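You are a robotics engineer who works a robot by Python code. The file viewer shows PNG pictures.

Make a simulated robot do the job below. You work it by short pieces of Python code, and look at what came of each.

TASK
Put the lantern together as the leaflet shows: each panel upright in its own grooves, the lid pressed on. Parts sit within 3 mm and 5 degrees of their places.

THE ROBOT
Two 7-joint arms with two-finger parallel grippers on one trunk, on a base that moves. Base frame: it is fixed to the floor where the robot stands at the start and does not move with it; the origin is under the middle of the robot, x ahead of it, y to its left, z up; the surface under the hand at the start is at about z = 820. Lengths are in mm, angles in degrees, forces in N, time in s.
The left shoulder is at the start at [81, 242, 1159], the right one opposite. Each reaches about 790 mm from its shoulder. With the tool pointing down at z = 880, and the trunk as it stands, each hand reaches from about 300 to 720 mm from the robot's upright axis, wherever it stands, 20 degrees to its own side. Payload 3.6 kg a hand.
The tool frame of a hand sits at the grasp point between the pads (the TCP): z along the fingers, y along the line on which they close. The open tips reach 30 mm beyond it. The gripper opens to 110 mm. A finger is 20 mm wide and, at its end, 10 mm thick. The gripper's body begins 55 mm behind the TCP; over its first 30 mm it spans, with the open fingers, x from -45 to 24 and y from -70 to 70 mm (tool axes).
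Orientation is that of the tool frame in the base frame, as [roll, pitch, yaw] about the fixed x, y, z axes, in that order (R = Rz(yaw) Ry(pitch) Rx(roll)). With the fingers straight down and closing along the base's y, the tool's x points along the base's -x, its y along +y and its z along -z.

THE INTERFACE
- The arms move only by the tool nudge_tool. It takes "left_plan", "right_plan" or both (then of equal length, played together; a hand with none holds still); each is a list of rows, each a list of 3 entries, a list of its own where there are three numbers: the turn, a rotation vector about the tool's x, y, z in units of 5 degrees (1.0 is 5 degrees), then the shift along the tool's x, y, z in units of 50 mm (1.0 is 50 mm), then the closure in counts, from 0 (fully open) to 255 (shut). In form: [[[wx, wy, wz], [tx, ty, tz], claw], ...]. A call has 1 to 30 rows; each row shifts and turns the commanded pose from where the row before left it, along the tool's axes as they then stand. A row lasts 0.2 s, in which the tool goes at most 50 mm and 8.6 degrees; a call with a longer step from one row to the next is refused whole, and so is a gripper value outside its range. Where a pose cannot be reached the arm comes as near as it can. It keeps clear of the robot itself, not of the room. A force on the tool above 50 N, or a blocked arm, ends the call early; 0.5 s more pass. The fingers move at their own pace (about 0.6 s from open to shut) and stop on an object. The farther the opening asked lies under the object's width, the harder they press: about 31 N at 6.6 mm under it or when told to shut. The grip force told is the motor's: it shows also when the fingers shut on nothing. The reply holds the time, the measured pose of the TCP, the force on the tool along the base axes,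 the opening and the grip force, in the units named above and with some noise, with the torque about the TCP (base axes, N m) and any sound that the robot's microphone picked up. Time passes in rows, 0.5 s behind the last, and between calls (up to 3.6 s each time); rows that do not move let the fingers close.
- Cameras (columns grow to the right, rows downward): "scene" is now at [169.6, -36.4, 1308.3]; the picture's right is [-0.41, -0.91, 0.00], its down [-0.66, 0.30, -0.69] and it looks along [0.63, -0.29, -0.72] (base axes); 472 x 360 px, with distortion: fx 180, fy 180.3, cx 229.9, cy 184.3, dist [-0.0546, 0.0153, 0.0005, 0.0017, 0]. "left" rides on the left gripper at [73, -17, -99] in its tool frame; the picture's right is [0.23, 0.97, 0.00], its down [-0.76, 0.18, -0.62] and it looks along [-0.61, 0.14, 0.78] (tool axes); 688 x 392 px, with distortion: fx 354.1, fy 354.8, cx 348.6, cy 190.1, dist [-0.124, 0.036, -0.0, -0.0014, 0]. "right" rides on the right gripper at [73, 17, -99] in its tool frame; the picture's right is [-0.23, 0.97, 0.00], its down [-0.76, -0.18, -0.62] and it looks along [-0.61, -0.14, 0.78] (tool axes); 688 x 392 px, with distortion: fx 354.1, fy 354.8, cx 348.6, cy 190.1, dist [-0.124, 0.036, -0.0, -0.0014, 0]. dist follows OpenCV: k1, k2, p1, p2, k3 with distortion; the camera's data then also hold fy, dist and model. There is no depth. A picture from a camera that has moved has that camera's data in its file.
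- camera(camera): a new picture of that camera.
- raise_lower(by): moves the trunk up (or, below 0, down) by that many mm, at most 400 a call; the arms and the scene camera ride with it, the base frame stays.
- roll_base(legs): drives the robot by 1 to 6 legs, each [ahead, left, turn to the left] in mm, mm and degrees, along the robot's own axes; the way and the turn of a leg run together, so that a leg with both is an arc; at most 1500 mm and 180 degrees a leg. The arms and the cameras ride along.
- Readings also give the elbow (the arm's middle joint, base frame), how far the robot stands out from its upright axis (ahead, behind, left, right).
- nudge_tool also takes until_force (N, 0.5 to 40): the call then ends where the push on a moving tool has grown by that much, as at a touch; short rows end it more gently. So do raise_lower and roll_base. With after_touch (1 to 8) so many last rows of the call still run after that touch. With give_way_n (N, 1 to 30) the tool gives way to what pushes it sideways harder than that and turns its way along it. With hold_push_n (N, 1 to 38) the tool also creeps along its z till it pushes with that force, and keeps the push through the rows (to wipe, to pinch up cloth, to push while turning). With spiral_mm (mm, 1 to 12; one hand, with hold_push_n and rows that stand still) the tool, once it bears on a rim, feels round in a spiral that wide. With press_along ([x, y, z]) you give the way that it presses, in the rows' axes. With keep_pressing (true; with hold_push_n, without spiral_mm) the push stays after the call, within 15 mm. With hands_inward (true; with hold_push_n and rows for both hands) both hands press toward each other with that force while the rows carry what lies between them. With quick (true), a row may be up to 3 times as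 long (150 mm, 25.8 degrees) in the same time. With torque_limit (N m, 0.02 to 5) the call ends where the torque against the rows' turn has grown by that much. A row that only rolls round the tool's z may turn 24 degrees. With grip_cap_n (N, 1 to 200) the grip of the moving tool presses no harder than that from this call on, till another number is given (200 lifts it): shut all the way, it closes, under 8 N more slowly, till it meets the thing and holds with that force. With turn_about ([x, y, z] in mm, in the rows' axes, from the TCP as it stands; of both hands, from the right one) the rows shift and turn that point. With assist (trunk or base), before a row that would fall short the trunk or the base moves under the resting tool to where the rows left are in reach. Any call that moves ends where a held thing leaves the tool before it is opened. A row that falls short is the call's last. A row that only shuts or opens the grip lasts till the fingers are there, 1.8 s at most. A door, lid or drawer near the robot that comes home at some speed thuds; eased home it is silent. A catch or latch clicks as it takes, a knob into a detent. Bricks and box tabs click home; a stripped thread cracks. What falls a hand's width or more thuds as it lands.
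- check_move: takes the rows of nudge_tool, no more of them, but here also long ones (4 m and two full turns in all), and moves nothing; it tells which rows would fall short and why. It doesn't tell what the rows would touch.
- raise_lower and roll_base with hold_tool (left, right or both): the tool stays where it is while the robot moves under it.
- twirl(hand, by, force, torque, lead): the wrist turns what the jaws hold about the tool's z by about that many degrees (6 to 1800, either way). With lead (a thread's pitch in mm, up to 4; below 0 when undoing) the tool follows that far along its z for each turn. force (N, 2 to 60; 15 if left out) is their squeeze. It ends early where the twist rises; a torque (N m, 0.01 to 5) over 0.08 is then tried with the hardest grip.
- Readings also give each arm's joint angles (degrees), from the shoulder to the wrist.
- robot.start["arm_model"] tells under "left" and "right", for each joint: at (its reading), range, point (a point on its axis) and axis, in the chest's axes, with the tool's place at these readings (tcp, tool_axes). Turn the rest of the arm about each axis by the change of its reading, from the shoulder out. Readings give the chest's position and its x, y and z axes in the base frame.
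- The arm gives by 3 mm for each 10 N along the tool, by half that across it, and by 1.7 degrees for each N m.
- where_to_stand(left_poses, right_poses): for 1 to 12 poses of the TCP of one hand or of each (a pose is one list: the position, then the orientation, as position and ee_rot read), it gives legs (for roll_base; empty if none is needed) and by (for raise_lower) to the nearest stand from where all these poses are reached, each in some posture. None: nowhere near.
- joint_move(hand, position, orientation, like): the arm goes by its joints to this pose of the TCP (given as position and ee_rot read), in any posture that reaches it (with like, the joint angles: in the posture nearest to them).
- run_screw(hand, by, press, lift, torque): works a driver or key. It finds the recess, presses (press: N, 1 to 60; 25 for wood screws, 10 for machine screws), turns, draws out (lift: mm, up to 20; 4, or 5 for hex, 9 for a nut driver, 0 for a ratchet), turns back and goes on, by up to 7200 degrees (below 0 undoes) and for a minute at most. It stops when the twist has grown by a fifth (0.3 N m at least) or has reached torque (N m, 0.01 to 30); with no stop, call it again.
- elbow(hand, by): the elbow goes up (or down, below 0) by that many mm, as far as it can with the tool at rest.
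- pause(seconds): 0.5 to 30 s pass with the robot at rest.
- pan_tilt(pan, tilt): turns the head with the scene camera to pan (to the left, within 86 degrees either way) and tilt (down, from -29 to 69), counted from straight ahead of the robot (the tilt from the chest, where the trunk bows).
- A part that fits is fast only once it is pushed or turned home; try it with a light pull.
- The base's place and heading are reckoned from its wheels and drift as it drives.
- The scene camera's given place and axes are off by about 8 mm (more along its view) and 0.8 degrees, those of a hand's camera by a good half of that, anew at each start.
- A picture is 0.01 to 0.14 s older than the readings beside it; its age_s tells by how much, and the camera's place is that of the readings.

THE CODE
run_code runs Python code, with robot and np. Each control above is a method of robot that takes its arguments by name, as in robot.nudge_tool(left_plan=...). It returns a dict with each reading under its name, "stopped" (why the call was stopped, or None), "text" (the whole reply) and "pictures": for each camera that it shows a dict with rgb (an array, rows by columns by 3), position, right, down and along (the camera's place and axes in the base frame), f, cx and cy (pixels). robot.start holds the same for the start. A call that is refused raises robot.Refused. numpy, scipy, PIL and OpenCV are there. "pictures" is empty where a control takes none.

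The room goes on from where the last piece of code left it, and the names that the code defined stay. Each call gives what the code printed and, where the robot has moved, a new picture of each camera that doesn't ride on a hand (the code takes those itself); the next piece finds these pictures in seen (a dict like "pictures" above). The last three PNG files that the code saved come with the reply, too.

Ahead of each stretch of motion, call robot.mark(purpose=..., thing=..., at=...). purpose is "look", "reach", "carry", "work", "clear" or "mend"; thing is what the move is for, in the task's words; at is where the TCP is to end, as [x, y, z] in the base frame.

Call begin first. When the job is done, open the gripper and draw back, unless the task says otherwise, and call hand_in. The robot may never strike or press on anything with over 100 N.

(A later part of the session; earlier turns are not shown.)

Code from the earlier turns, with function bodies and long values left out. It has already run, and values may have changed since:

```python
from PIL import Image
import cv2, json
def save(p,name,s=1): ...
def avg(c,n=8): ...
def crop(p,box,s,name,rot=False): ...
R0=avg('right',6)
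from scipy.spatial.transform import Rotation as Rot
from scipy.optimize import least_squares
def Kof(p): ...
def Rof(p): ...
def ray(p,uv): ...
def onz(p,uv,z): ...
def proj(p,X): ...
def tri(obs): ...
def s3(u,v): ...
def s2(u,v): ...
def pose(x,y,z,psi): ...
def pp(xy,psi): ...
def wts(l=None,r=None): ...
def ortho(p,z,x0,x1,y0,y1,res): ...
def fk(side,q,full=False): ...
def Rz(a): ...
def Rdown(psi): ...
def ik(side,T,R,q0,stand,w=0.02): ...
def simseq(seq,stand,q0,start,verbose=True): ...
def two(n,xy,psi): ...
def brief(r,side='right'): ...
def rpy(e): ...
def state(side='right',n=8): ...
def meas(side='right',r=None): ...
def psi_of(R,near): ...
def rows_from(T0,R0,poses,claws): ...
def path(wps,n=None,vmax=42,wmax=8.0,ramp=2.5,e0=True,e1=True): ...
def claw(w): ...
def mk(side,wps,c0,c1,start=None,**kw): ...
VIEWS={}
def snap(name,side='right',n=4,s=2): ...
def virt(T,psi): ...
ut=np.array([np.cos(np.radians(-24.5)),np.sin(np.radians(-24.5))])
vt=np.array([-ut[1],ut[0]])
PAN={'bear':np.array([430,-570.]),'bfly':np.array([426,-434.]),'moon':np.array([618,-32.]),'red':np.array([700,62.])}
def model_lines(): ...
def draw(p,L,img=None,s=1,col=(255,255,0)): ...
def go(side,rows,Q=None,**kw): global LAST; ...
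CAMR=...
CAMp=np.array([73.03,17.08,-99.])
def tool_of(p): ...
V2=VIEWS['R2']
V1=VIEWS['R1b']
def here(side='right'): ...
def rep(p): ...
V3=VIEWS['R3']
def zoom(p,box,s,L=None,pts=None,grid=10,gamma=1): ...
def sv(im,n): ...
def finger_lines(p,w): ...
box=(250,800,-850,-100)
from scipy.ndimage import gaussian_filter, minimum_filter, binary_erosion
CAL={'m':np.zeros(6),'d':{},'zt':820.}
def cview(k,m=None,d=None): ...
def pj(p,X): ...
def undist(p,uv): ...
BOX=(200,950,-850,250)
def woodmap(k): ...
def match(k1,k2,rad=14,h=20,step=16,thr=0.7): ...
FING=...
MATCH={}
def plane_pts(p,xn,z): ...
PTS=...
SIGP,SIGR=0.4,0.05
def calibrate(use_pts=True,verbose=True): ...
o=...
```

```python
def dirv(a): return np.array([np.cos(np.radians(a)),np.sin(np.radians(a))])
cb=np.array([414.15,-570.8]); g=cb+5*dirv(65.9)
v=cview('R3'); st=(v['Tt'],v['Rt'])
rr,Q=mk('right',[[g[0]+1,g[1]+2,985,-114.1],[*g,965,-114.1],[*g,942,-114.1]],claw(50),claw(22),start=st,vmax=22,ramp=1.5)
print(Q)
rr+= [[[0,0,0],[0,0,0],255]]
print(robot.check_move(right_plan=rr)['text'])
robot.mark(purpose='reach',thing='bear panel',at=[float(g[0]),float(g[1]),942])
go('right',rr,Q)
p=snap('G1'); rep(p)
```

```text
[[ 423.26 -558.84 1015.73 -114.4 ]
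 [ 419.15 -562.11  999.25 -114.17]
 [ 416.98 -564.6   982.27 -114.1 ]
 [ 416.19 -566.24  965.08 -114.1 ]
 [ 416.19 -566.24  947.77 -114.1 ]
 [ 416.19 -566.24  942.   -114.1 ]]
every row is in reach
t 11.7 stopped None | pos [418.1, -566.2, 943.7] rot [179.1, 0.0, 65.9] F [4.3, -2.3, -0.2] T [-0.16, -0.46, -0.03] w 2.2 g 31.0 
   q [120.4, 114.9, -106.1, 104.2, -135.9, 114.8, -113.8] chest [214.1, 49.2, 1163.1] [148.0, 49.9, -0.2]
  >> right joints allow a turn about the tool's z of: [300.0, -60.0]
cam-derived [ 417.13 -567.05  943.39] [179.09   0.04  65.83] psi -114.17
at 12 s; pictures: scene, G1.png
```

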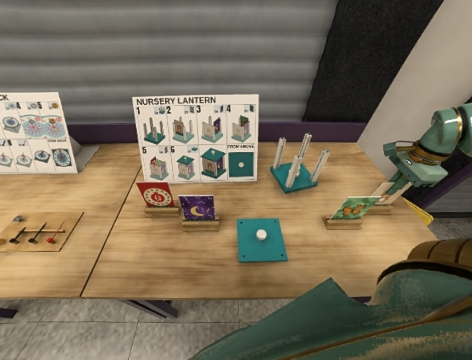

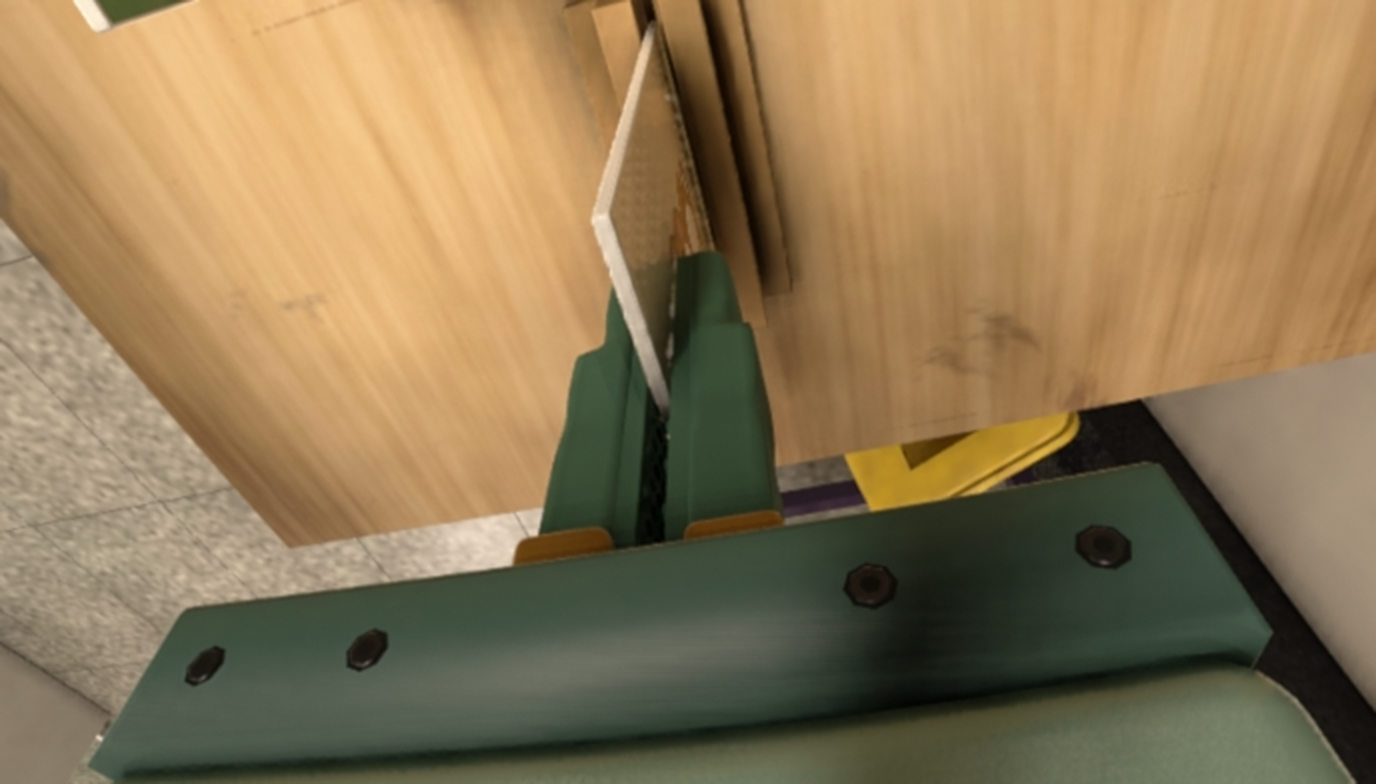

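```python
def c5(X,Y): return ((X+.5)/5-.5+270,(Y+.5)/5-.5+25)
def c6(X,Y): return ((1079-X+.5)/6-.5+120,(1019-Y+.5)/6-.5+115)
# lantern frame: a along e1 (away from robot), b along e2 (left)
LP=dict(cx=648.,cy=-415.,yaw=-9.,B=66.,zb=832.,Po=58.,Pi=40.,zt=965.,pin=51.5,zp=974.)
def LX(L,a,b,z):
    c,s=np.cos(np.radians(L['yaw'])),np.sin(np.radians(L['yaw'])); return np.array([L['cx']+c*a-s*b,L['cy']+s*a+c*b,z])
OBS=[('R2',c5(733,430),'-Po','Po','zt'),('R2',c5(636,490),'-Po','Pi','zt'),('R2',c5(792,520),'-Pi','Po','zt'),('R2',c5(692,575),'-Pi','Pi','zt'),
('R2',c5(628,133),'-Po','Po','zb'),('R2',c5(556,178),'-Po','Pi','zb'),
('R2',c5(65,822),'-Po','-Po','zt'),('R2',c5(145,780),'-Po','-Pi','zt'),('R2',c5(203,845),'-Pi','-Pi','zt'),('R2',c5(130,885),'-Pi','-Po','zt'),
('R2',c5(213,402),'-Po','-Pi','zb'),('R2',c5(257,462),'-Pi','-Pi','zb'),
('R2',c5(1055,965),'Po','Po','zt'),('R2',c5(1027,908),'Pi','Po','zt'),('R2',c5(932,945),'Pi','Pi','zt'),('R2',c5(972,1003),'Po','Pi','zt'),
('R2',c5(853,517),'Pi','Po','zb'),('R2',c5(790,548),'Pi','Pi','zb'),
('R2',c5(425,1185),'Pi','-Po','zt'),('R2',c5(543,1197),'Po','-Pi','zt'),('R2',c5(413,757),'Pi','-Po','zb'),('R2',c5(470,730),'Pi','-Pi','zb'),('R2',c5(507,765),'Po','-Pi','zb'),
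('R2',c5(110,430),'-B','-B','zb'),('R2',c5(922,572),'B','B','zb'),
('R2',c5(723,496),'-pin','pin','zp'),('R2',c5(112,845),'-pin','-pin','zp'),('R2',c5(1017,975),'pin','pin','zp'),
('R1b',s2(456,417),'-pin','pin','zp'),('R1b',s2(275,430),'-pin','-pin','zp'),('R1b',s2(505,545),'pin','pin','zp'),
('R1b',s2(519,278),'-Po','Po','zb'),('R1b',s2(494,279),'-Po','Pi','zb'),('R1b',s2(262,416),'-Po','-Po','zt'),('R1b',s2(372,290),'-Po','-Pi','zb')]
def ev(L,s): return -L[s[1:]] if s[0]=='-' else L[s]
ks=list(LP); cv={k:cview(k) for k in('R2','R1b')}
def res(x):
    L=dict(zip(ks,x)); return np.concatenate([pj(cv[k],LX(L,ev(L,a),ev(L,b),L[z]))[0]-uv for k,uv,a,b,z in OBS])
s=least_squares(res,[LP[k] for k in ks],loss='soft_l1',f_scale=0.7); LP=dict(zip(ks,s.x)); print({k:round(v,2) for k,v in LP.items()}); print(res(s.x).reshape(-1,2).T)
LP.update(G=49.,gw=4.,gd=5.5)
def lantern_lines(L,groove=True):
    out=[];B,Po,Pi,G,h,gd=L['B'],L['Po'],L['Pi'],L['G'],L['gw']/2,L['gd']
    q=[LX(L,a*B,b*B,L['zb']) for a,b in[(1,1),(1,-1),(-1,-1),(-1,1)]]; out+=[(q[i],q[(i+1)%4]) for i in range(4)]
    for sa in(-1,1):
        for sb in(-1,1):
            pr=[(Po,Po),(Po,Pi),(G+h,Pi),(G+h,Pi+gd),(G-h,Pi+gd),(G-h,Pi),(Pi,Pi),(Pi,G-h),(Pi+gd,G-h),(Pi+gd,G+h),(Pi,G+h),(Pi,Po)]
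            t=[LX(L,sa*a,sb*b,L['zt']) for a,b in pr]; out+=[(t[i],t[(i+1)%12]) for i in range(12)]
            for i in ([0,1,6,11]+([2,5,7,10] if groove else [])): out.append((t[i],np.r_[t[i][:2],L['zb']]))
    return out
sv(zoom(cv['R2'],(275,30,495,275),5,lantern_lines(LP)),'a.png')
sv(np.hstack([zoom(cv['R2'],(390,105,435,150),14),zoom(cv['R2'],(445,195,490,240),14)]),'b.png')
```

```text
{'cx': np.float64(650.8), 'cy': np.float64(-416.05), 'yaw': np.float64(-8.73), 'B': np.float64(64.13), 'zb': np.float64(840.98), 'Po': np.float64(57.53), 'Pi': np.float64(42.1), 'zt': np.float64(971.67), 'pin': np.float64(51.91), 'zp': np.float64(975.09)}
[[ 0.74 -0.32 -0.41 -0.4  -0.34  0.3  -0.43 -0.73  0.45 -0.49 -0.23 -0.14  0.12 -1.03  0.44 -0.38  0.14  0.21  0.13 -0.1   0.78  0.27 -0.17  0.
   0.02  0.02  0.03  0.1   0.33  0.39  0.9  -1.63 -0.37  1.4   1.31]
 [ 0.18 -0.01 -0.35 -0.25 -0.19 -0.37  0.27 -0.56 -0.19  0.51 -0.02 -0.95  0.28  0.04  0.81  0.44 -0.25  0.43 -0.83 -0.43 -0.2  -0.8   0.94  0.64
   0.44  0.14  0.01 -0.13  0.72 -0.27  0.17 -0.22  0.23  1.05 -0.06]]
at 12 s; pictures: a.png, b.png
```

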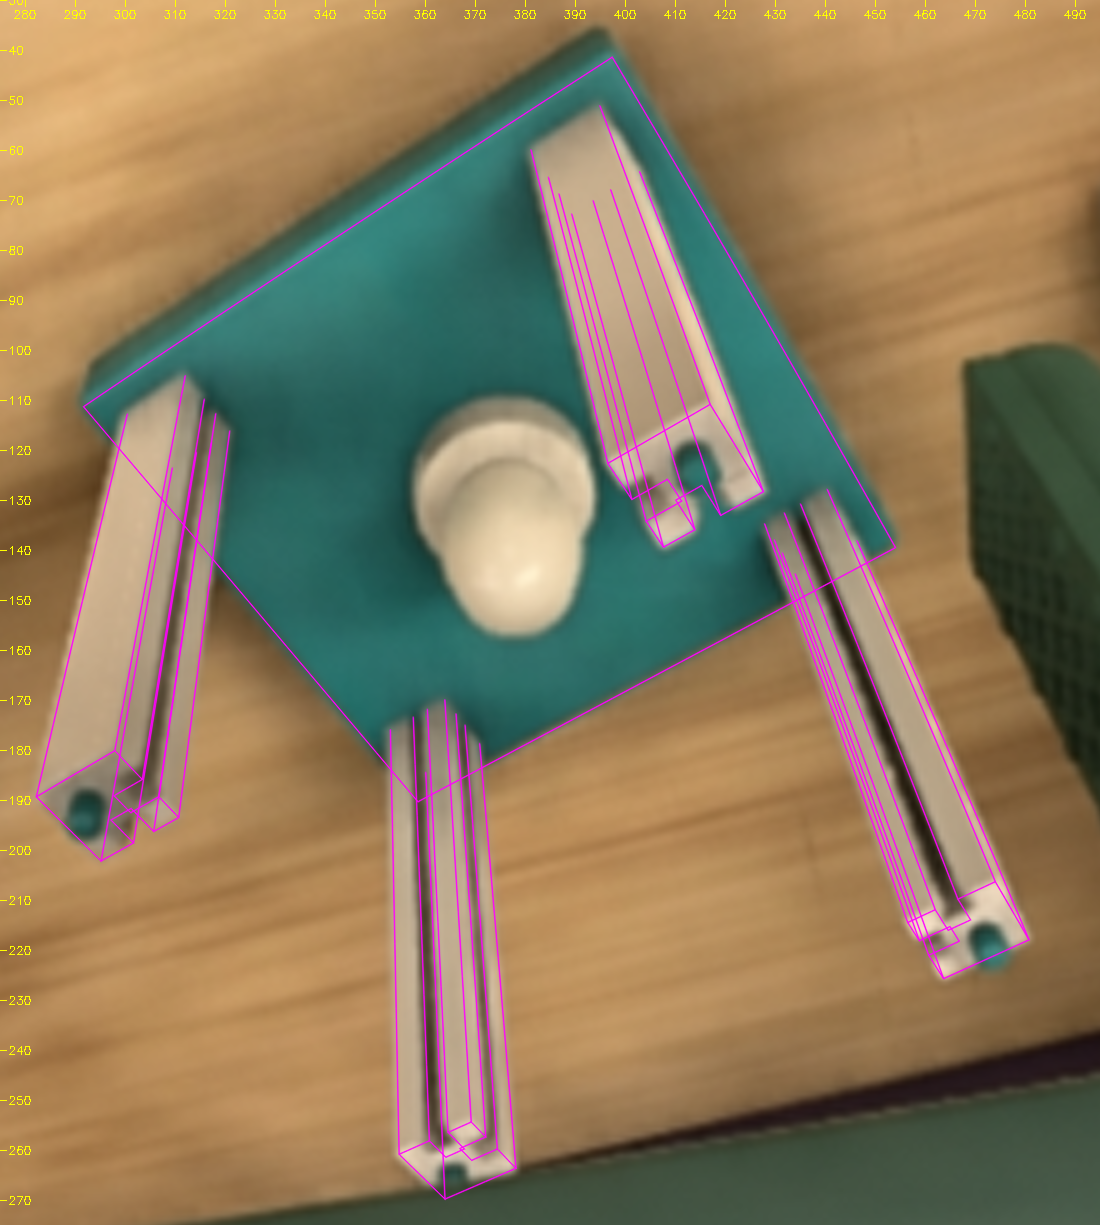

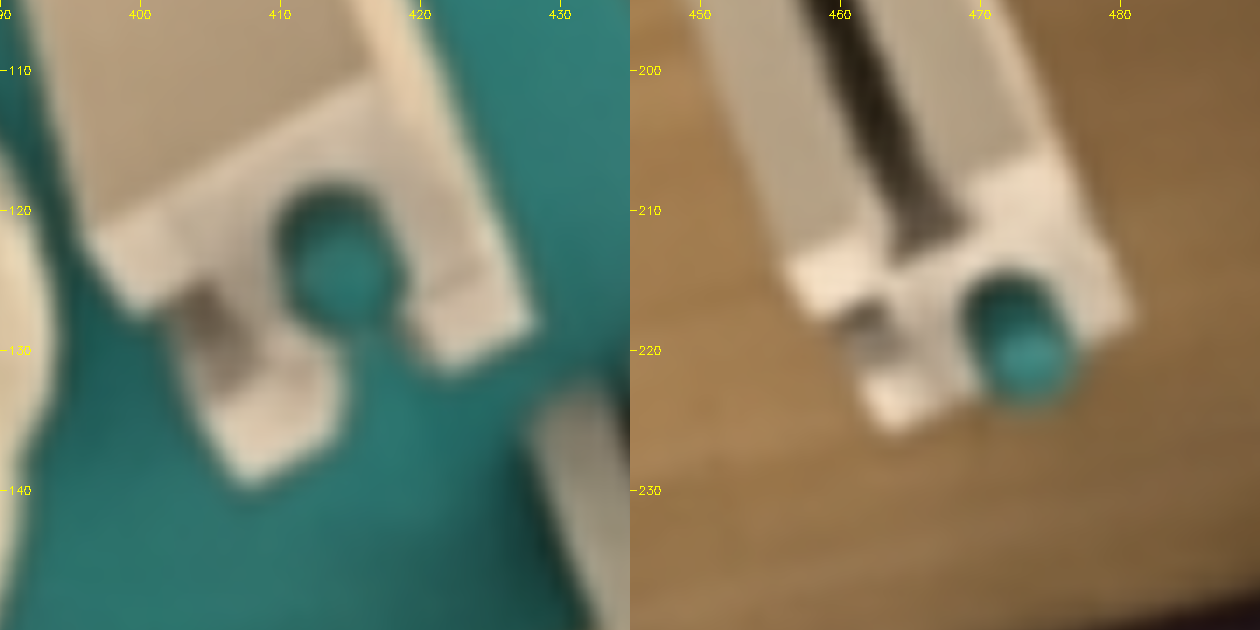

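```python
LP.update(G=49.7,gw=3.8,gd=3.8)
def slot(side,L=None):
    L=L or LP; a,b={'front':(-1,0),'right':(0,-1),'back':(1,0),'left':(0,1)}[side]; return LX(L,a*L['G'],b*L['G'],L['zt'])
ps=LP['yaw']-90; tg=slot('front')[:2]+5*dirv(ps+180)
s0=np.array([416.4,-566.7,943.2]); u=dirv(-24.1)
wps=[[*(s0[:2]+2.3*u),950,-114.1],[*(s0[:2]+2.3*u),975,-114.1],[445,-545,1055,-112],[520,-478,1110,-105],[*(tg-[18,15]),1114,ps-1],[*tg,1108,ps]]
rr,Q=mk('right',wps,255,255,start=(s0,Rdown(-114.1)),vmax=36,ramp=3)
print(Q,robot.check_move(right_plan=rr)['text'])
```

```text
[[ 418.36 -567.58  948.61 -114.1 ]
 [ 418.5  -567.64  966.11 -114.1 ]
 [ 420.63 -565.84  995.03 -113.94]
 [ 430.73 -557.25 1027.34 -113.15]
 [ 445.74 -544.36 1056.14 -111.94]
 [ 465.36 -527.08 1079.31 -110.14]
 [ 487.81 -507.03 1097.11 -107.98]
 [ 512.34 -484.94 1108.5  -105.68]
 [ 537.96 -461.35 1111.83 -103.41]
 [ 563.47 -437.44 1113.52 -101.25]
 [ 585.16 -417.94 1113.98  -99.68]
 [ 598.16 -407.06 1109.89  -98.94]
 [ 602.43 -403.57 1108.    -98.73]] every row is in reach
at 12 s; pictures: scene
```

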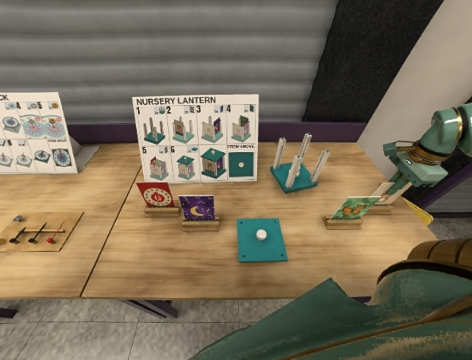

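```python
robot.mark(purpose='carry',thing='bear panel',at=[float(tg[0]),float(tg[1]),1108])
go('right',rr,Q)
p=snap('H1'); rep(p)
sv(zoom(cview('H1'),(230,0,560,200),4,lantern_lines(LP,False),grid=20),'a.png')
```

```text
t 15.3 stopped None | pos [600.0, -403.5, 1105.1] rot [179.9, 0.0, 80.9] F [0.6, 0.8, -0.6] T [0.0, -0.03, 0.01] w 2.2 g 31.0 
   q [111.3, 73.4, -79.5, 95.9, -141.5, 144.4, -114.5] chest [213.5, 48.9, 1163.5] [148.0, 49.9, -0.2]
  >> right joints allow a turn about the tool's z of: [300.0, -60.0]
cam-derived [ 600.74 -402.48 1104.45] [-179.94   -0.05   80.86] psi -99.14
at 15 s; pictures: scene, H1.png, a.png
```

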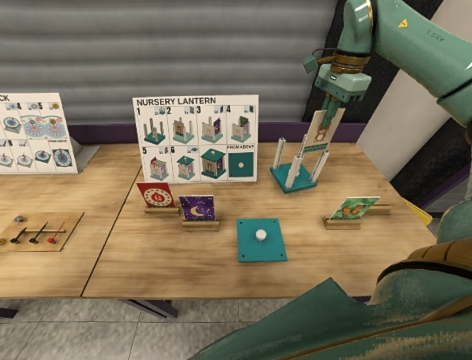

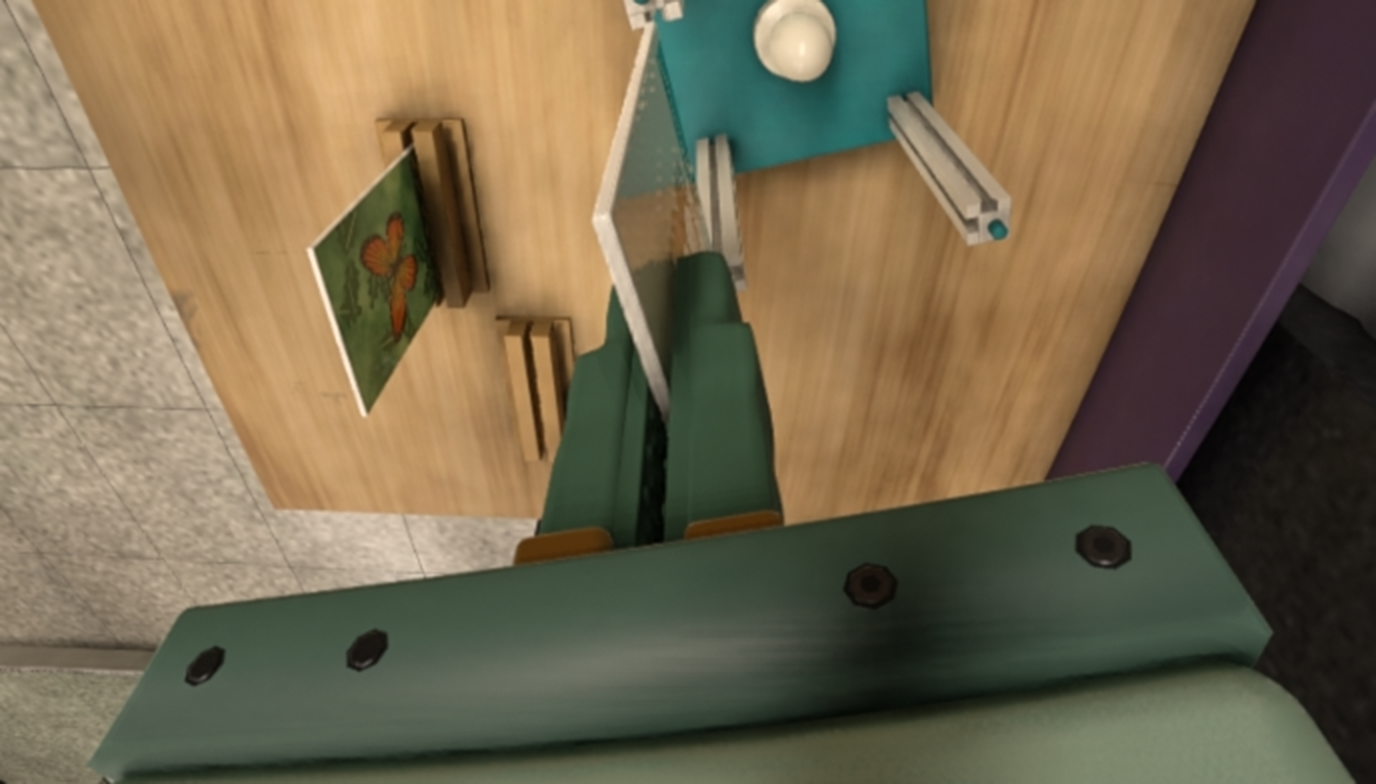

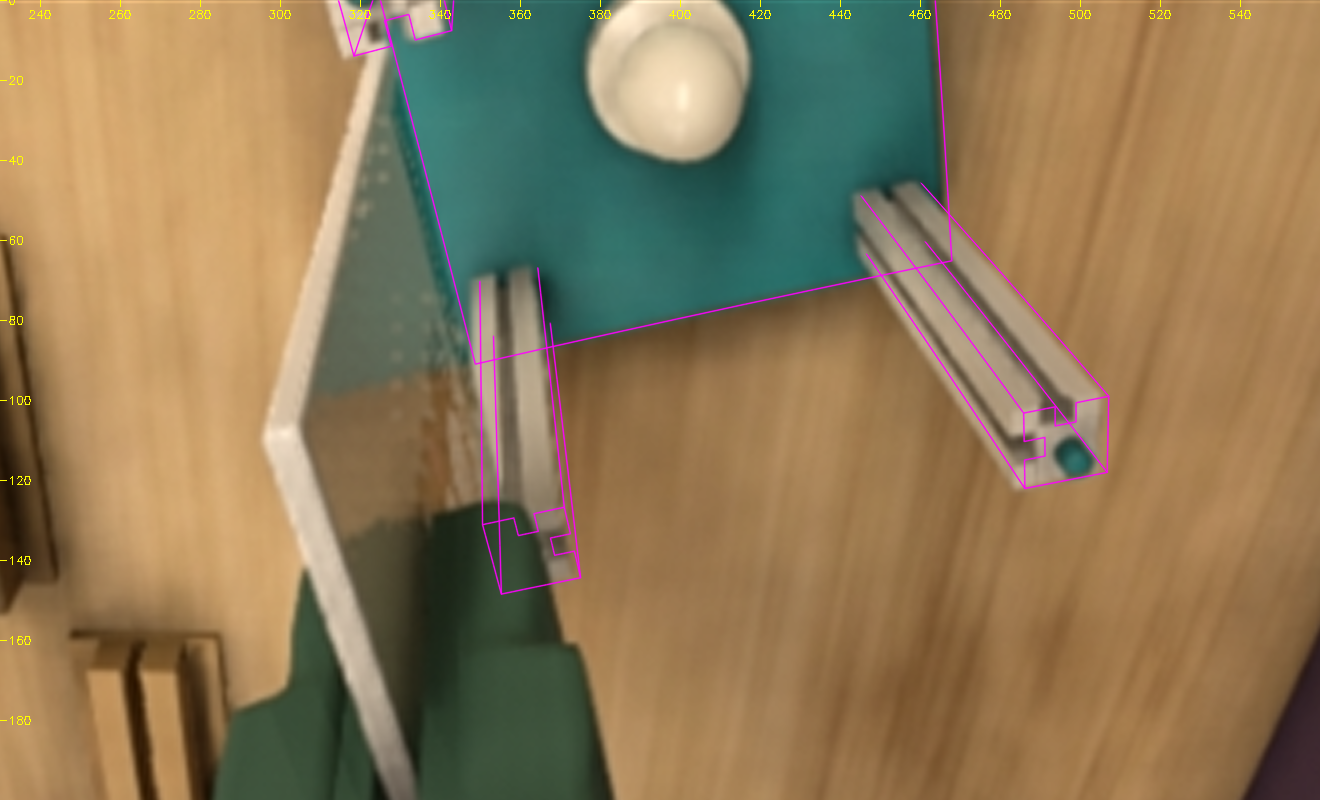

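```python
from scipy.ndimage import map_coordinates
VIEWS['G1']['Tn'],VIEWS['G1']['Rn']=tool_of(VIEWS['G1'])
for pr in [('R1b','H1'),('R2','H1'),('R3','H1'),('R3','G1'),('R2','G1'),('R0','H1')]: MATCH[pr]=match(*pr,rad=6)
calibrate()
def gmask(p):
    im=cv2.GaussianBlur(p['rgb'],(0,0),1.2).astype(float); r,g,b=im[...,0],im[...,1],im[...,2]
    m=((g>r*1.12)&(b<g*0.86)&(g<135))|((im.max(2)<28))
    m=cv2.morphologyEx(m.astype(np.uint8),cv2.MORPH_CLOSE,np.ones((5,5)))
    cv2.fillPoly(m,[np.array([[92,302],[580,229],[640,315],[640,392],[40,392]])],1)
    n,lab=cv2.connectedComponents(m); m=(lab==lab[330,340]).astype(np.uint8)
    for poly in p.get('ex',[]): cv2.fillPoly(m,[np.array(poly,np.int32)],1)
    return cv2.dilate(m,np.ones((7,7)))>0
INS=[]
def boxes(L):
    Bx=[]
    for sa in(-1,1):
        for sb in(-1,1):
            a=sorted([sa*L['Pi'],sa*L['Po']]);b=sorted([sb*L['Pi'],sb*L['Po']]); Bx.append((np.array([a[0]+.15,b[0]+.15,L['zb']]),np.array([a[1]-.15,b[1]-.15,L['zt']-.15])))
            Bx.append((np.array([sa*L['pin']-3.2,sb*L['pin']-3.2,L['zt']+.1]),np.array([sa*L['pin']+3.2,sb*L['pin']+3.2,L['zt']+8])))
    Bx.append((np.array([-17,-17,L['zb']]),np.array([17,17,L['zb']+50])))
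    return Bx
def pbox(L,side):
    a,b={'front':(-1,0),'right':(0,-1),'back':(1,0),'left':(0,1)}[side]; c=np.array([a,b])*L['G']; h=np.array([3,45]) if a else np.array([45,3])
    return (np.r_[c-h,L['zb']],np.r_[c+h,L['zt']-.1])
def toL(L,X): return (np.array(X)-[L['cx'],L['cy'],0])@Rz(L['yaw'])
def hidden(o,X,Bx):
    d=X-o; hid=np.zeros(len(X),bool)
    for lo,hi in Bx:
        t0=(lo-o)/d;t1=(hi-o)/d; tn=np.minimum(t0,t1).max(1);tf=np.maximum(t0,t1).min(1); hid|=(tn<tf)&(tn<1)&(tf>0)
    return hid
EK=['Po','Pi','zt','zb','B']
def edges(L,oL):
    E=[]
    for sa in(-1,1):
        for sb in(-1,1):
            cs=[('Po','Po'),('Po','Pi'),('Pi','Pi'),('Pi','Po')]
            P2=np.array([[sa*L[a],sb*L[b]] for a,b in cs]); c=P2.mean(0)-oL[:2]; dd=P2-oL[:2]; an=np.arctan2(c[0]*dd[:,1]-c[1]*dd[:,0],dd@c)
            for i in(an.argmin(),an.argmax()): E.append(((sa,cs[i][0],sb,cs[i][1],'zb'),(sa,cs[i][0],sb,cs[i][1],'zt'),np.linspace(.06,.92,14)))
            for i in range(4):
                j=(i+1)%4; nrm=(P2[i]+P2[j])/2-P2.mean(0); front=nrm@(oL[:2]-(P2[i]+P2[j])/2)>0
                ts=np.array([.15,.3,.5,.7,.85]) if i in(0,3) else np.array([.14,.86])
                z='zb' if front else 'zt'
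                E.append(((sa,cs[i][0],sb,cs[i][1],z),(sa,cs[j][0],sb,cs[j][1],z),ts))
    return E
def ept(L,e): return np.array([e[0]*L[e[1]],e[2]*L[e[3]],L[e[4]]])
def find_edge(img,uv,n,rad):
    s=np.arange(-rad-1,rad+1.01,0.25); tng=np.stack([-n[:,1],n[:,0]],1); pr=0
    for t in(-1,0,1):
        q=uv[:,None]+s[None,:,None]*n[:,None]+t*tng[:,None]
        pr=pr+np.stack([map_coordinates(img[...,c],[q[...,1],q[...,0]],order=3,mode='nearest',prefilter=False) for c in range(3)],-1)/3
    g=np.linalg.norm(pr[:,8:]-pr[:,:-8],axis=2); s=s[4:-4]; k=g.argmax(1); ok=(k>0)&(k<len(s)-1); k=np.clip(k,1,len(s)-2); i=np.arange(len(k))
    den=g[i,k-1]-2*g[i,k]+g[i,k+1]; off=s[k]+0.25*0.5*(g[i,k-1]-g[i,k+1])/np.where(den==0,-1,den)
    return off,g[i,k],ok
def collect(k,L,rad=2.5,ins=()):
    p=cview(k); oL=toL(L,p['position']); gm=gmask(p); img=p['rgb'].astype(float); out=[]; Bx=boxes(L)+[pbox(L,s) for s in ins]
    for e0,e1_,ts in edges(L,oL):
        A,B=ept(L,e0),ept(L,e1_); X=A+(B-A)*ts[:,None]; W=X@Rz(L['yaw']).T+[L['cx'],L['cy'],0]; dW=(B-A)@Rz(L['yaw']).T; dW/=np.linalg.norm(dW)
        uv=pj(p,W); t=pj(p,W+dW)-uv; ln=np.linalg.norm(t,axis=1); t/=ln[:,None]; n=np.stack([-t[:,1],t[:,0]],1)
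        ok=(uv[:,0]>3)&(uv[:,0]<684)&(uv[:,1]>2)&(uv[:,1]<388)&~hidden(oL,X,Bx)&(ln>0.15)
        if not ok.any(): continue
        ii=np.clip(np.round(uv).astype(int),0,[687,391]); ok&=~gm[ii[:,1],ii[:,0]]
        off,g,o2=find_edge(img,uv,n,rad); ok&=o2&(g>18)
        for i in np.where(ok)[0]: out.append((e0,e1_,ts[i],uv[i]+off[i]*n[i],n[i],min(1,g[i]/50)))
    return out
def fitL(keys,L,free,ins={},iters=3,dviews=False,rad0=3):
    L=dict(L)
    for it in range(iters):
        ob={k:collect(k,L,rad0 if it==0 else 1.5,ins.get(k,())) for k in keys}
        def res(x):
            M=dict(L); M.update(zip(free,x)); r=[]
            for j,k in enumerate(keys):
                o=ob[k]
                if not o: continue
                d=x[len(free)+6*j:len(free)+6*j+6] if dviews else np.zeros(6)
                p=cview(k,None,CAL['d'].get(k,np.zeros(6))+d)
                X=np.array([ept(M,a)*(1-t)+ept(M,b)*t for a,b,t,_,_,_ in o])@Rz(M['yaw']).T+[M['cx'],M['cy'],0]
                r.append(((pj(p,X)-np.array([q[3] for q in o]))*np.array([q[4] for q in o])).sum(1)*np.array([q[5] for q in o])/0.4)
                if dviews: r.append(d/np.array([.15,.15,.15,.02,.02,.02]))
            return np.concatenate(r)
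        s=least_squares(res,np.r_[[L[k] for k in free],np.zeros(6*len(keys) if dviews else 0)],loss='cauchy',f_scale=1); L.update(zip(free,s.x))
    sd=np.sqrt(np.diag(np.linalg.inv(s.jac.T@s.jac)))
    print(keys,{k:len(o) for k,o in ob.items()},{k:(round(float(L[k]),2),round(float(e),2)) for k,e in zip(free,sd)},'med res px %.2f'%(np.median(np.abs(s.fun))*.4))
    return L,ob
VIEWS['H1']['ex']=[[[326,12],[296,108],[332,208],[360,130],[352,100],[330,12]]]
LP,ob=fitL(['R1b','R2','H1'],LP,['cx','cy','yaw','Po','Pi','zt','zb'],dviews=True)
for k in ['R1b','R2','H1']: fitL([k],LP,['cx','cy','yaw'])
v=cview('H1'); sv(zoom(v,(305,0,355,40),20,None,grid=5),'a.png'); sv(zoom(v,(285,0,395,215),6,lantern_lines(LP,False)),'b.png'); sv(zoom(v,(435,35,515,130),11,lantern_lines(LP,True)),'c.png')
```

```text
code5:6: RuntimeWarning: overflow encountered in cast
  uv=proj(p,Pn).astype(np.float32); bad=(Xc[:,2]<=0)|(np.hypot(Xc[:,0],Xc[:,1])>2*Xc[:,2]); uv[bad]=-10
mount [  4.14   4.9   -0.17  -0.15   0.09   0.06 817.55   9.51  29.95] 
  sd  [0.24 0.19 1.   0.03 0.04 0.09 1.16 0.13 0.95]
   G1 [ 0.87  0.36 -0.78  0.04 -0.01  0.05]
   H1 [ 0.36 -0.75  0.32 -0.07 -0.05 -0.01]
   R0 [-0.72  0.24 -0.86 -0.02  0.06 -0.07]
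   R1b [-0.21 -0.59  0.18  0.    0.01 -0.01]
   R2 [-0.42  0.59  0.44  0.01  0.    0.02]
   R3 [-0.37  0.23 -0.05  0.    0.04 -0.07]
{('R1b', 'R2'): 0.38, ('R2', 'R3'): 0.15, ('R1b', 'R3'): 0.15, ('R0', 'R1b'): 0.18, ('R0', 'R2'): 0.16, ('R0', 'R3'): 0.21, ('R1b', 'H1'): 0.21, ('R2', 'H1'): 0.21, ('R3', 'H1'): 0.23, ('R3', 'G1'): 0.18, ('R2', 'G1'): 0.18, ('R0', 'H1'): 0.33, 'fing': 1.23, 'prior': 0.57, 'views': 0.94}
['R1b', 'R2', 'H1'] {'R1b': 107, 'R2': 147, 'H1': 54} {'cx': (649.73, 0.22), 'cy': (-415.78, 0.23), 'yaw': (-8.8, 0.04), 'Po': (57.86, 0.08), 'Pi': (41.76, 0.07), 'zt': (972.56, 0.38), 'zb': (842.62, 0.55)} med res px 0.08
['R1b'] {'R1b': 107} {'cx': (649.71, 0.13), 'cy': (-415.82, 0.12), 'yaw': (-8.83, 0.08)} med res px 0.08
['R2'] {'R2': 147} {'cx': (649.81, 0.07), 'cy': (-415.72, 0.05), 'yaw': (-8.79, 0.04)} med res px 0.06
['H1'] {'H1': 55} {'cx': (649.48, 0.14), 'cy': (-415.9, 0.12), 'yaw': (-8.65, 0.11)} med res px 0.15
at 15 s; pictures: a.png, b.png, c.png
```

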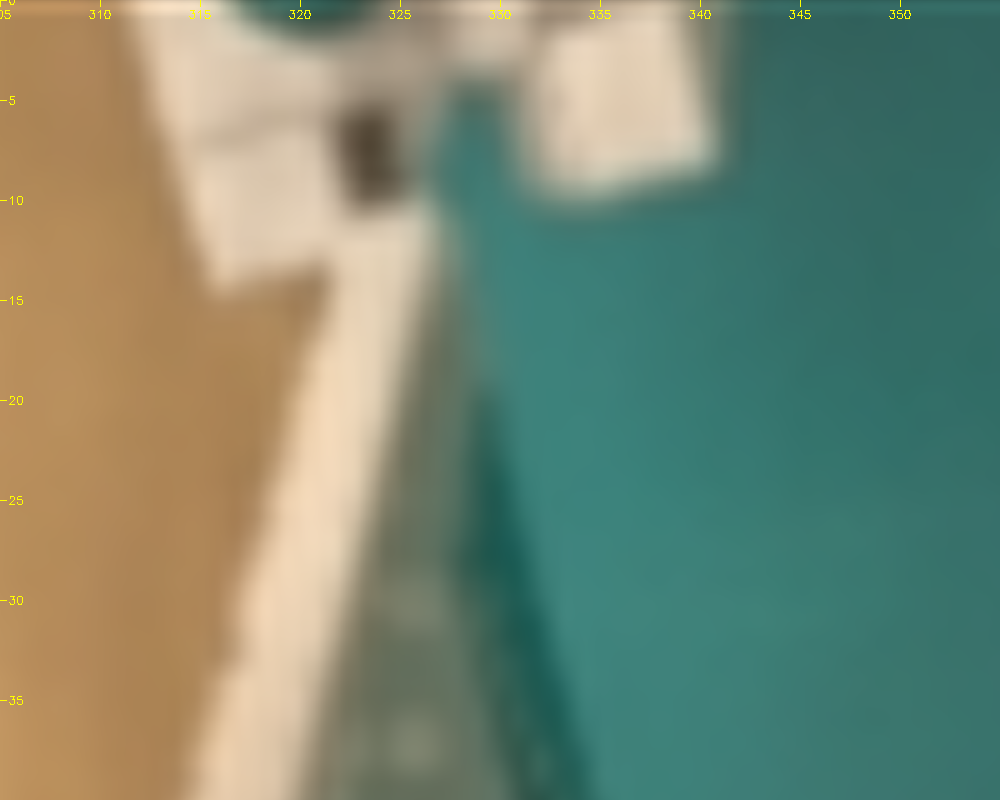

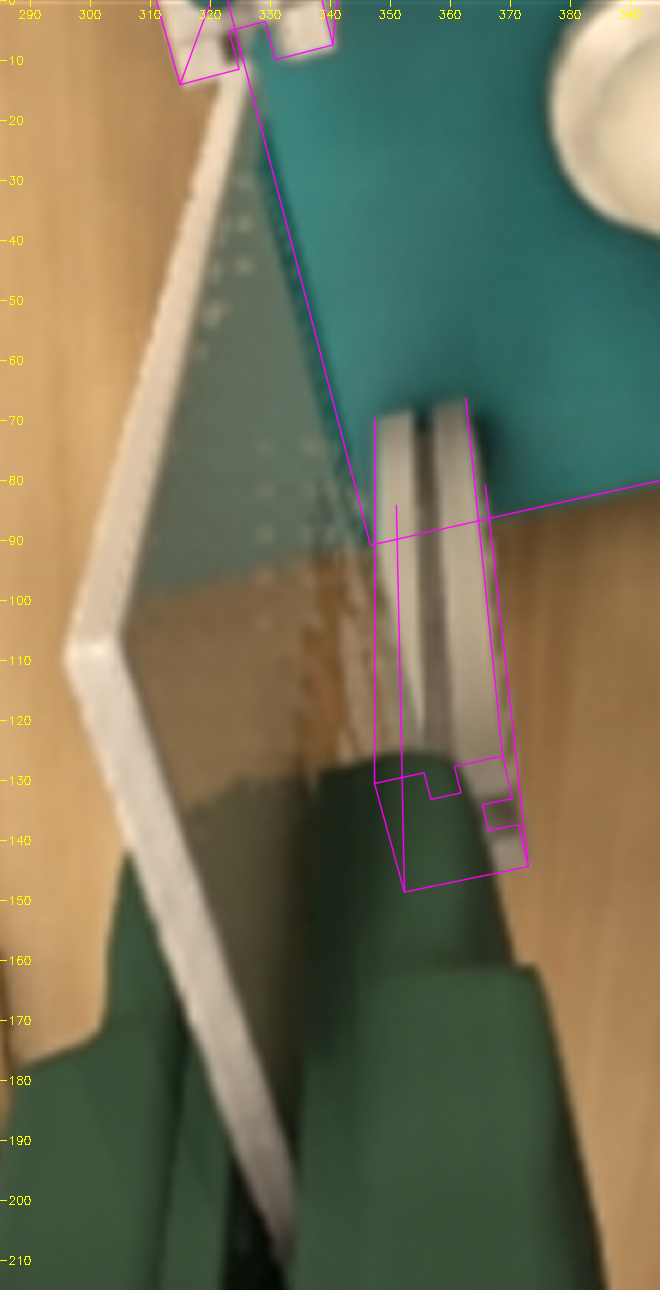

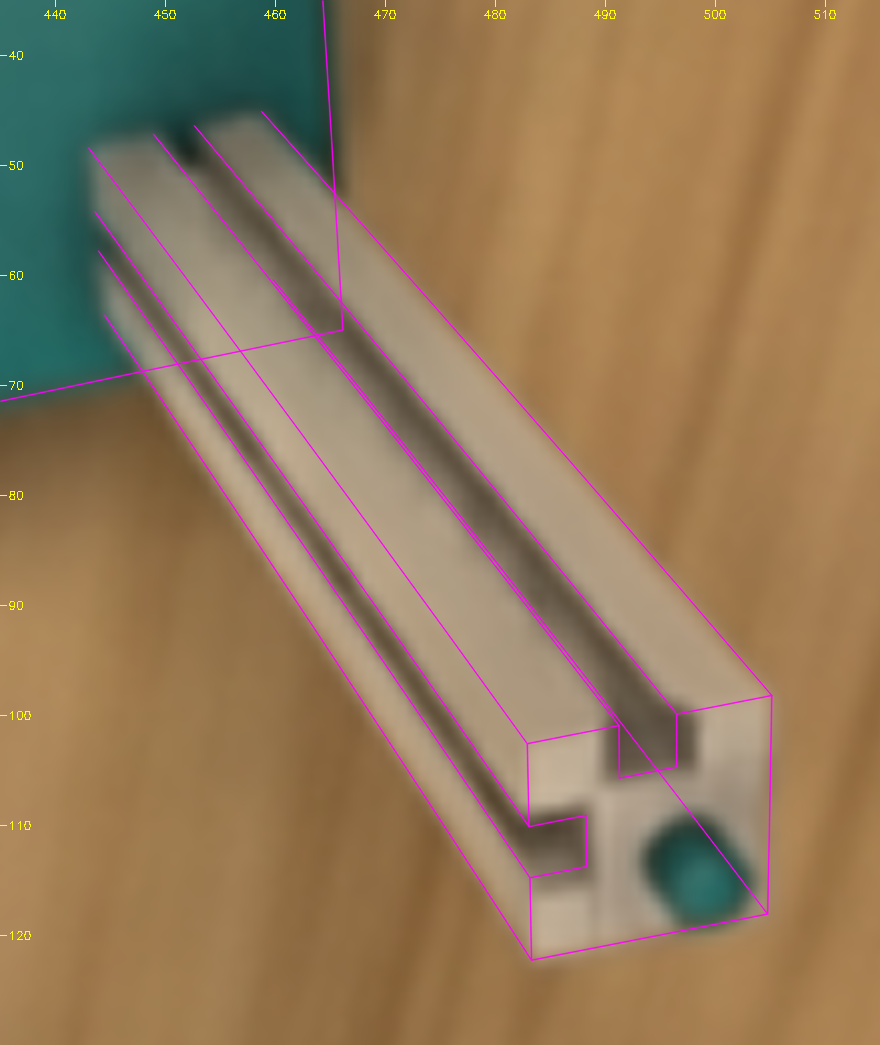

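```python
LP.update(G=49.8,gw=3.8,gd=4.0)
def toolray(v,uv):
    o,d=ray(v,uv); return v['Rt'].T@(o-v['Tt']),v['Rt'].T@d
def on_y(v,uv,y=0):
    o,d=toolray(v,uv); return o+d*(y-o[1])/d[1]
def on_tz(v,uv,z):
    o,d=toolray(v,uv); return o+d*(z-o[2])/d[2]
v=cview('H1')
for n,uv,y in [('near top',(300.4,108.6),0),('near bot',(324.3,10.4),0),('top edge',(330.5,200),0),('bot edge',(354.3,121),1.5),('edge',(312.2,60),0)]: print(n,on_y(v,uv,y))
for n,o in PTS.items(): print(n,tri([(cview(k),uv) for k,uv in o.items()]))
g1=cview('G1'); bl=tri([(cview(k),uv) for k,uv in PTS['bearL'].items()])[0]; br=tri([(cview(k),uv) for k,uv in PTS['bearR'].items()])[0]
print('in G1 tool',g1['Rt'].T@(bl-g1['Tt']),g1['Rt'].T@(br-g1['Tt']))
print([on_tz(v,(300.4,108.6),z) for z in(-11,-10,-9)],[on_tz(v,(324.3,10.4),z) for z in(118,120,122)])
print('slot ends in tool',[v['Rt'].T@(LX(LP,-49.8,b,LP['zt'])-v['Tt']) for b in(45.8,-45.8)])
print(v['Tt'],Rot.from_matrix(v['Rt']).as_euler('xyz',degrees=True))
# holder slots
print('bear holder slot',onz(v,s2(529,330),840),onz(v,s2(542,455),840))
print('bfly',tri([(v,s2(312,249)),(cview('R1b'),s2(240,110))]),tri([(v,s2(365,414)),(cview('R1b'),s2(33,78))]))
sv(zoom(v,(140,45,300,240),6),'a.png')
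```

```text
near top [ 39.58   0.   -11.34]
near bot [ 40.7    0.   113.37]
top edge [  7.98   0.   -12.91]
bot edge [-28.17   1.5  108.26]
edge [39.85  0.   28.59]
pinFL (array([ 607.15, -357.37,  973.9 ]), [0.7, 0.7])
pinFR (array([ 589.46, -457.27,  977.6 ]), [0.3, 0.3])
pinBL (array([ 706.13, -371.78,  978.13]), [0.2, 0.2])
bearL (array([ 432.06, -529.52,  952.06]), [0.1, 0.2, 0.1])
bearR (array([ 395.57, -611.06,  953.12]), [0.5, 0.5])
bflyR (array([ 402.98, -471.78,  953.16]), [0.5, 0.9, 0.6])
in G1 tool [39.67 -2.2  -9.49] [-49.66  -2.16 -10.54]
[array([ 39.43,  -0.08, -11.  ]), array([ 39.01,  -0.33, -10.  ]), array([38.58, -0.58, -9.  ])] [array([ 39.9 ,  -0.48, 118.  ]), array([ 39.56,  -0.69, 120.  ]), array([ 39.22,  -0.89, 122.  ])]
slot ends in tool [array([ 40.85,  -0.05, 132.21]), array([-50.75,   0.5 , 132.22])]
[ 601.1  -403.23 1104.78] [-179.99    0.01   80.86]
bear holder slot [ 443.95 -520.18  840.  ] [ 396.42 -617.91  840.  ]
bfly (array([ 439.64, -391.64,  950.99]), [0.5, 0.5]) (array([ 402.2 , -473.44,  950.97]), [0.1, 0.1])
at 15 s; pictures: a.png
```

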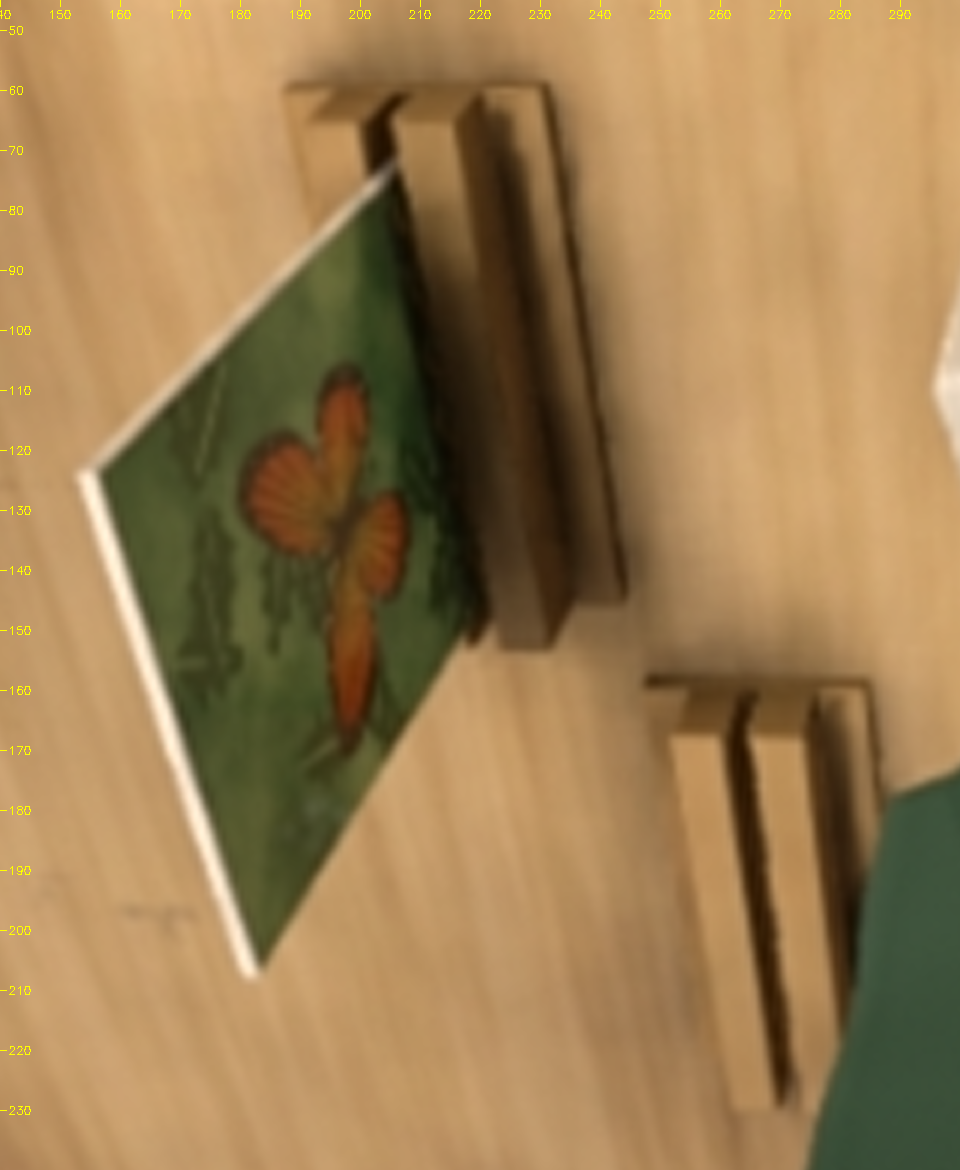

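```python
def row(t=(0,0,0),w=(0,0,0),c=255): return [[float(x)/5 for x in w],[float(x)/50 for x in t],int(c)]
def slot_in_tool(v,side,L):
    a,b={'front':(-1,0),'right':(0,-1),'back':(1,0),'left':(0,1)}[side]
    E=[v['Rt'].T@(LX(L,a*L['G']+s*45.8*abs(b),b*L['G']+s*45.8*abs(a),L['zt'])-v['Tt']) for s in(1,-1)]
    E.sort(key=lambda e:-e[0]); return np.array(E)
robot.mark(purpose='carry',thing='bear panel',at=[602,-403.5,1095])
go('right',[row((0.05,0.6,5),(0,0,-0.25)),row((0.05,0.3,5),(0,0,-0.17))],until_force=3)
p=snap('H2'); rep(p); VIEWS['H2']['ex']=VIEWS['H1']['ex']
L2,_=fitL(['H2'],LP,['cx','cy','yaw']); v=cview('H2'); print(slot_in_tool(v,'front',L2))
sv(np.hstack([zoom(v,(305,0,350,40),16,None,grid=5),zoom(v,(335,105,380,145),16,None,grid=5)]),'a.png')
```

```text
t 16.2 stopped None | pos [602.9, -402.4, 1095.1] rot [-179.9, 0.0, 81.2] F [-0.6, 0.0, -0.3] T [0.0, -0.01, -0.01] w 2.2 g 31.3 
   q [109.2, 73.6, -78.8, 96.4, -140.2, 142.0, -112.9] chest [213.5, 48.9, 1163.5] [148.0, 49.9, -0.2]
  >> right joints allow a turn about the tool's z of: [300.0, -60.0]
cam-derived [ 601.96 -401.42 1095.17] [-179.96   -0.03   81.25] psi -98.75
['H2'] {'H2': 53} {'cx': (648.99, 0.08), 'cy': (-415.26, 0.15), 'yaw': (-8.91, 0.08)} med res px 0.14
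[[ 39.35  -1.   122.63]
 [-52.25  -1.27 122.58]]
at 16 s; pictures: scene, H2.png, a.png
```

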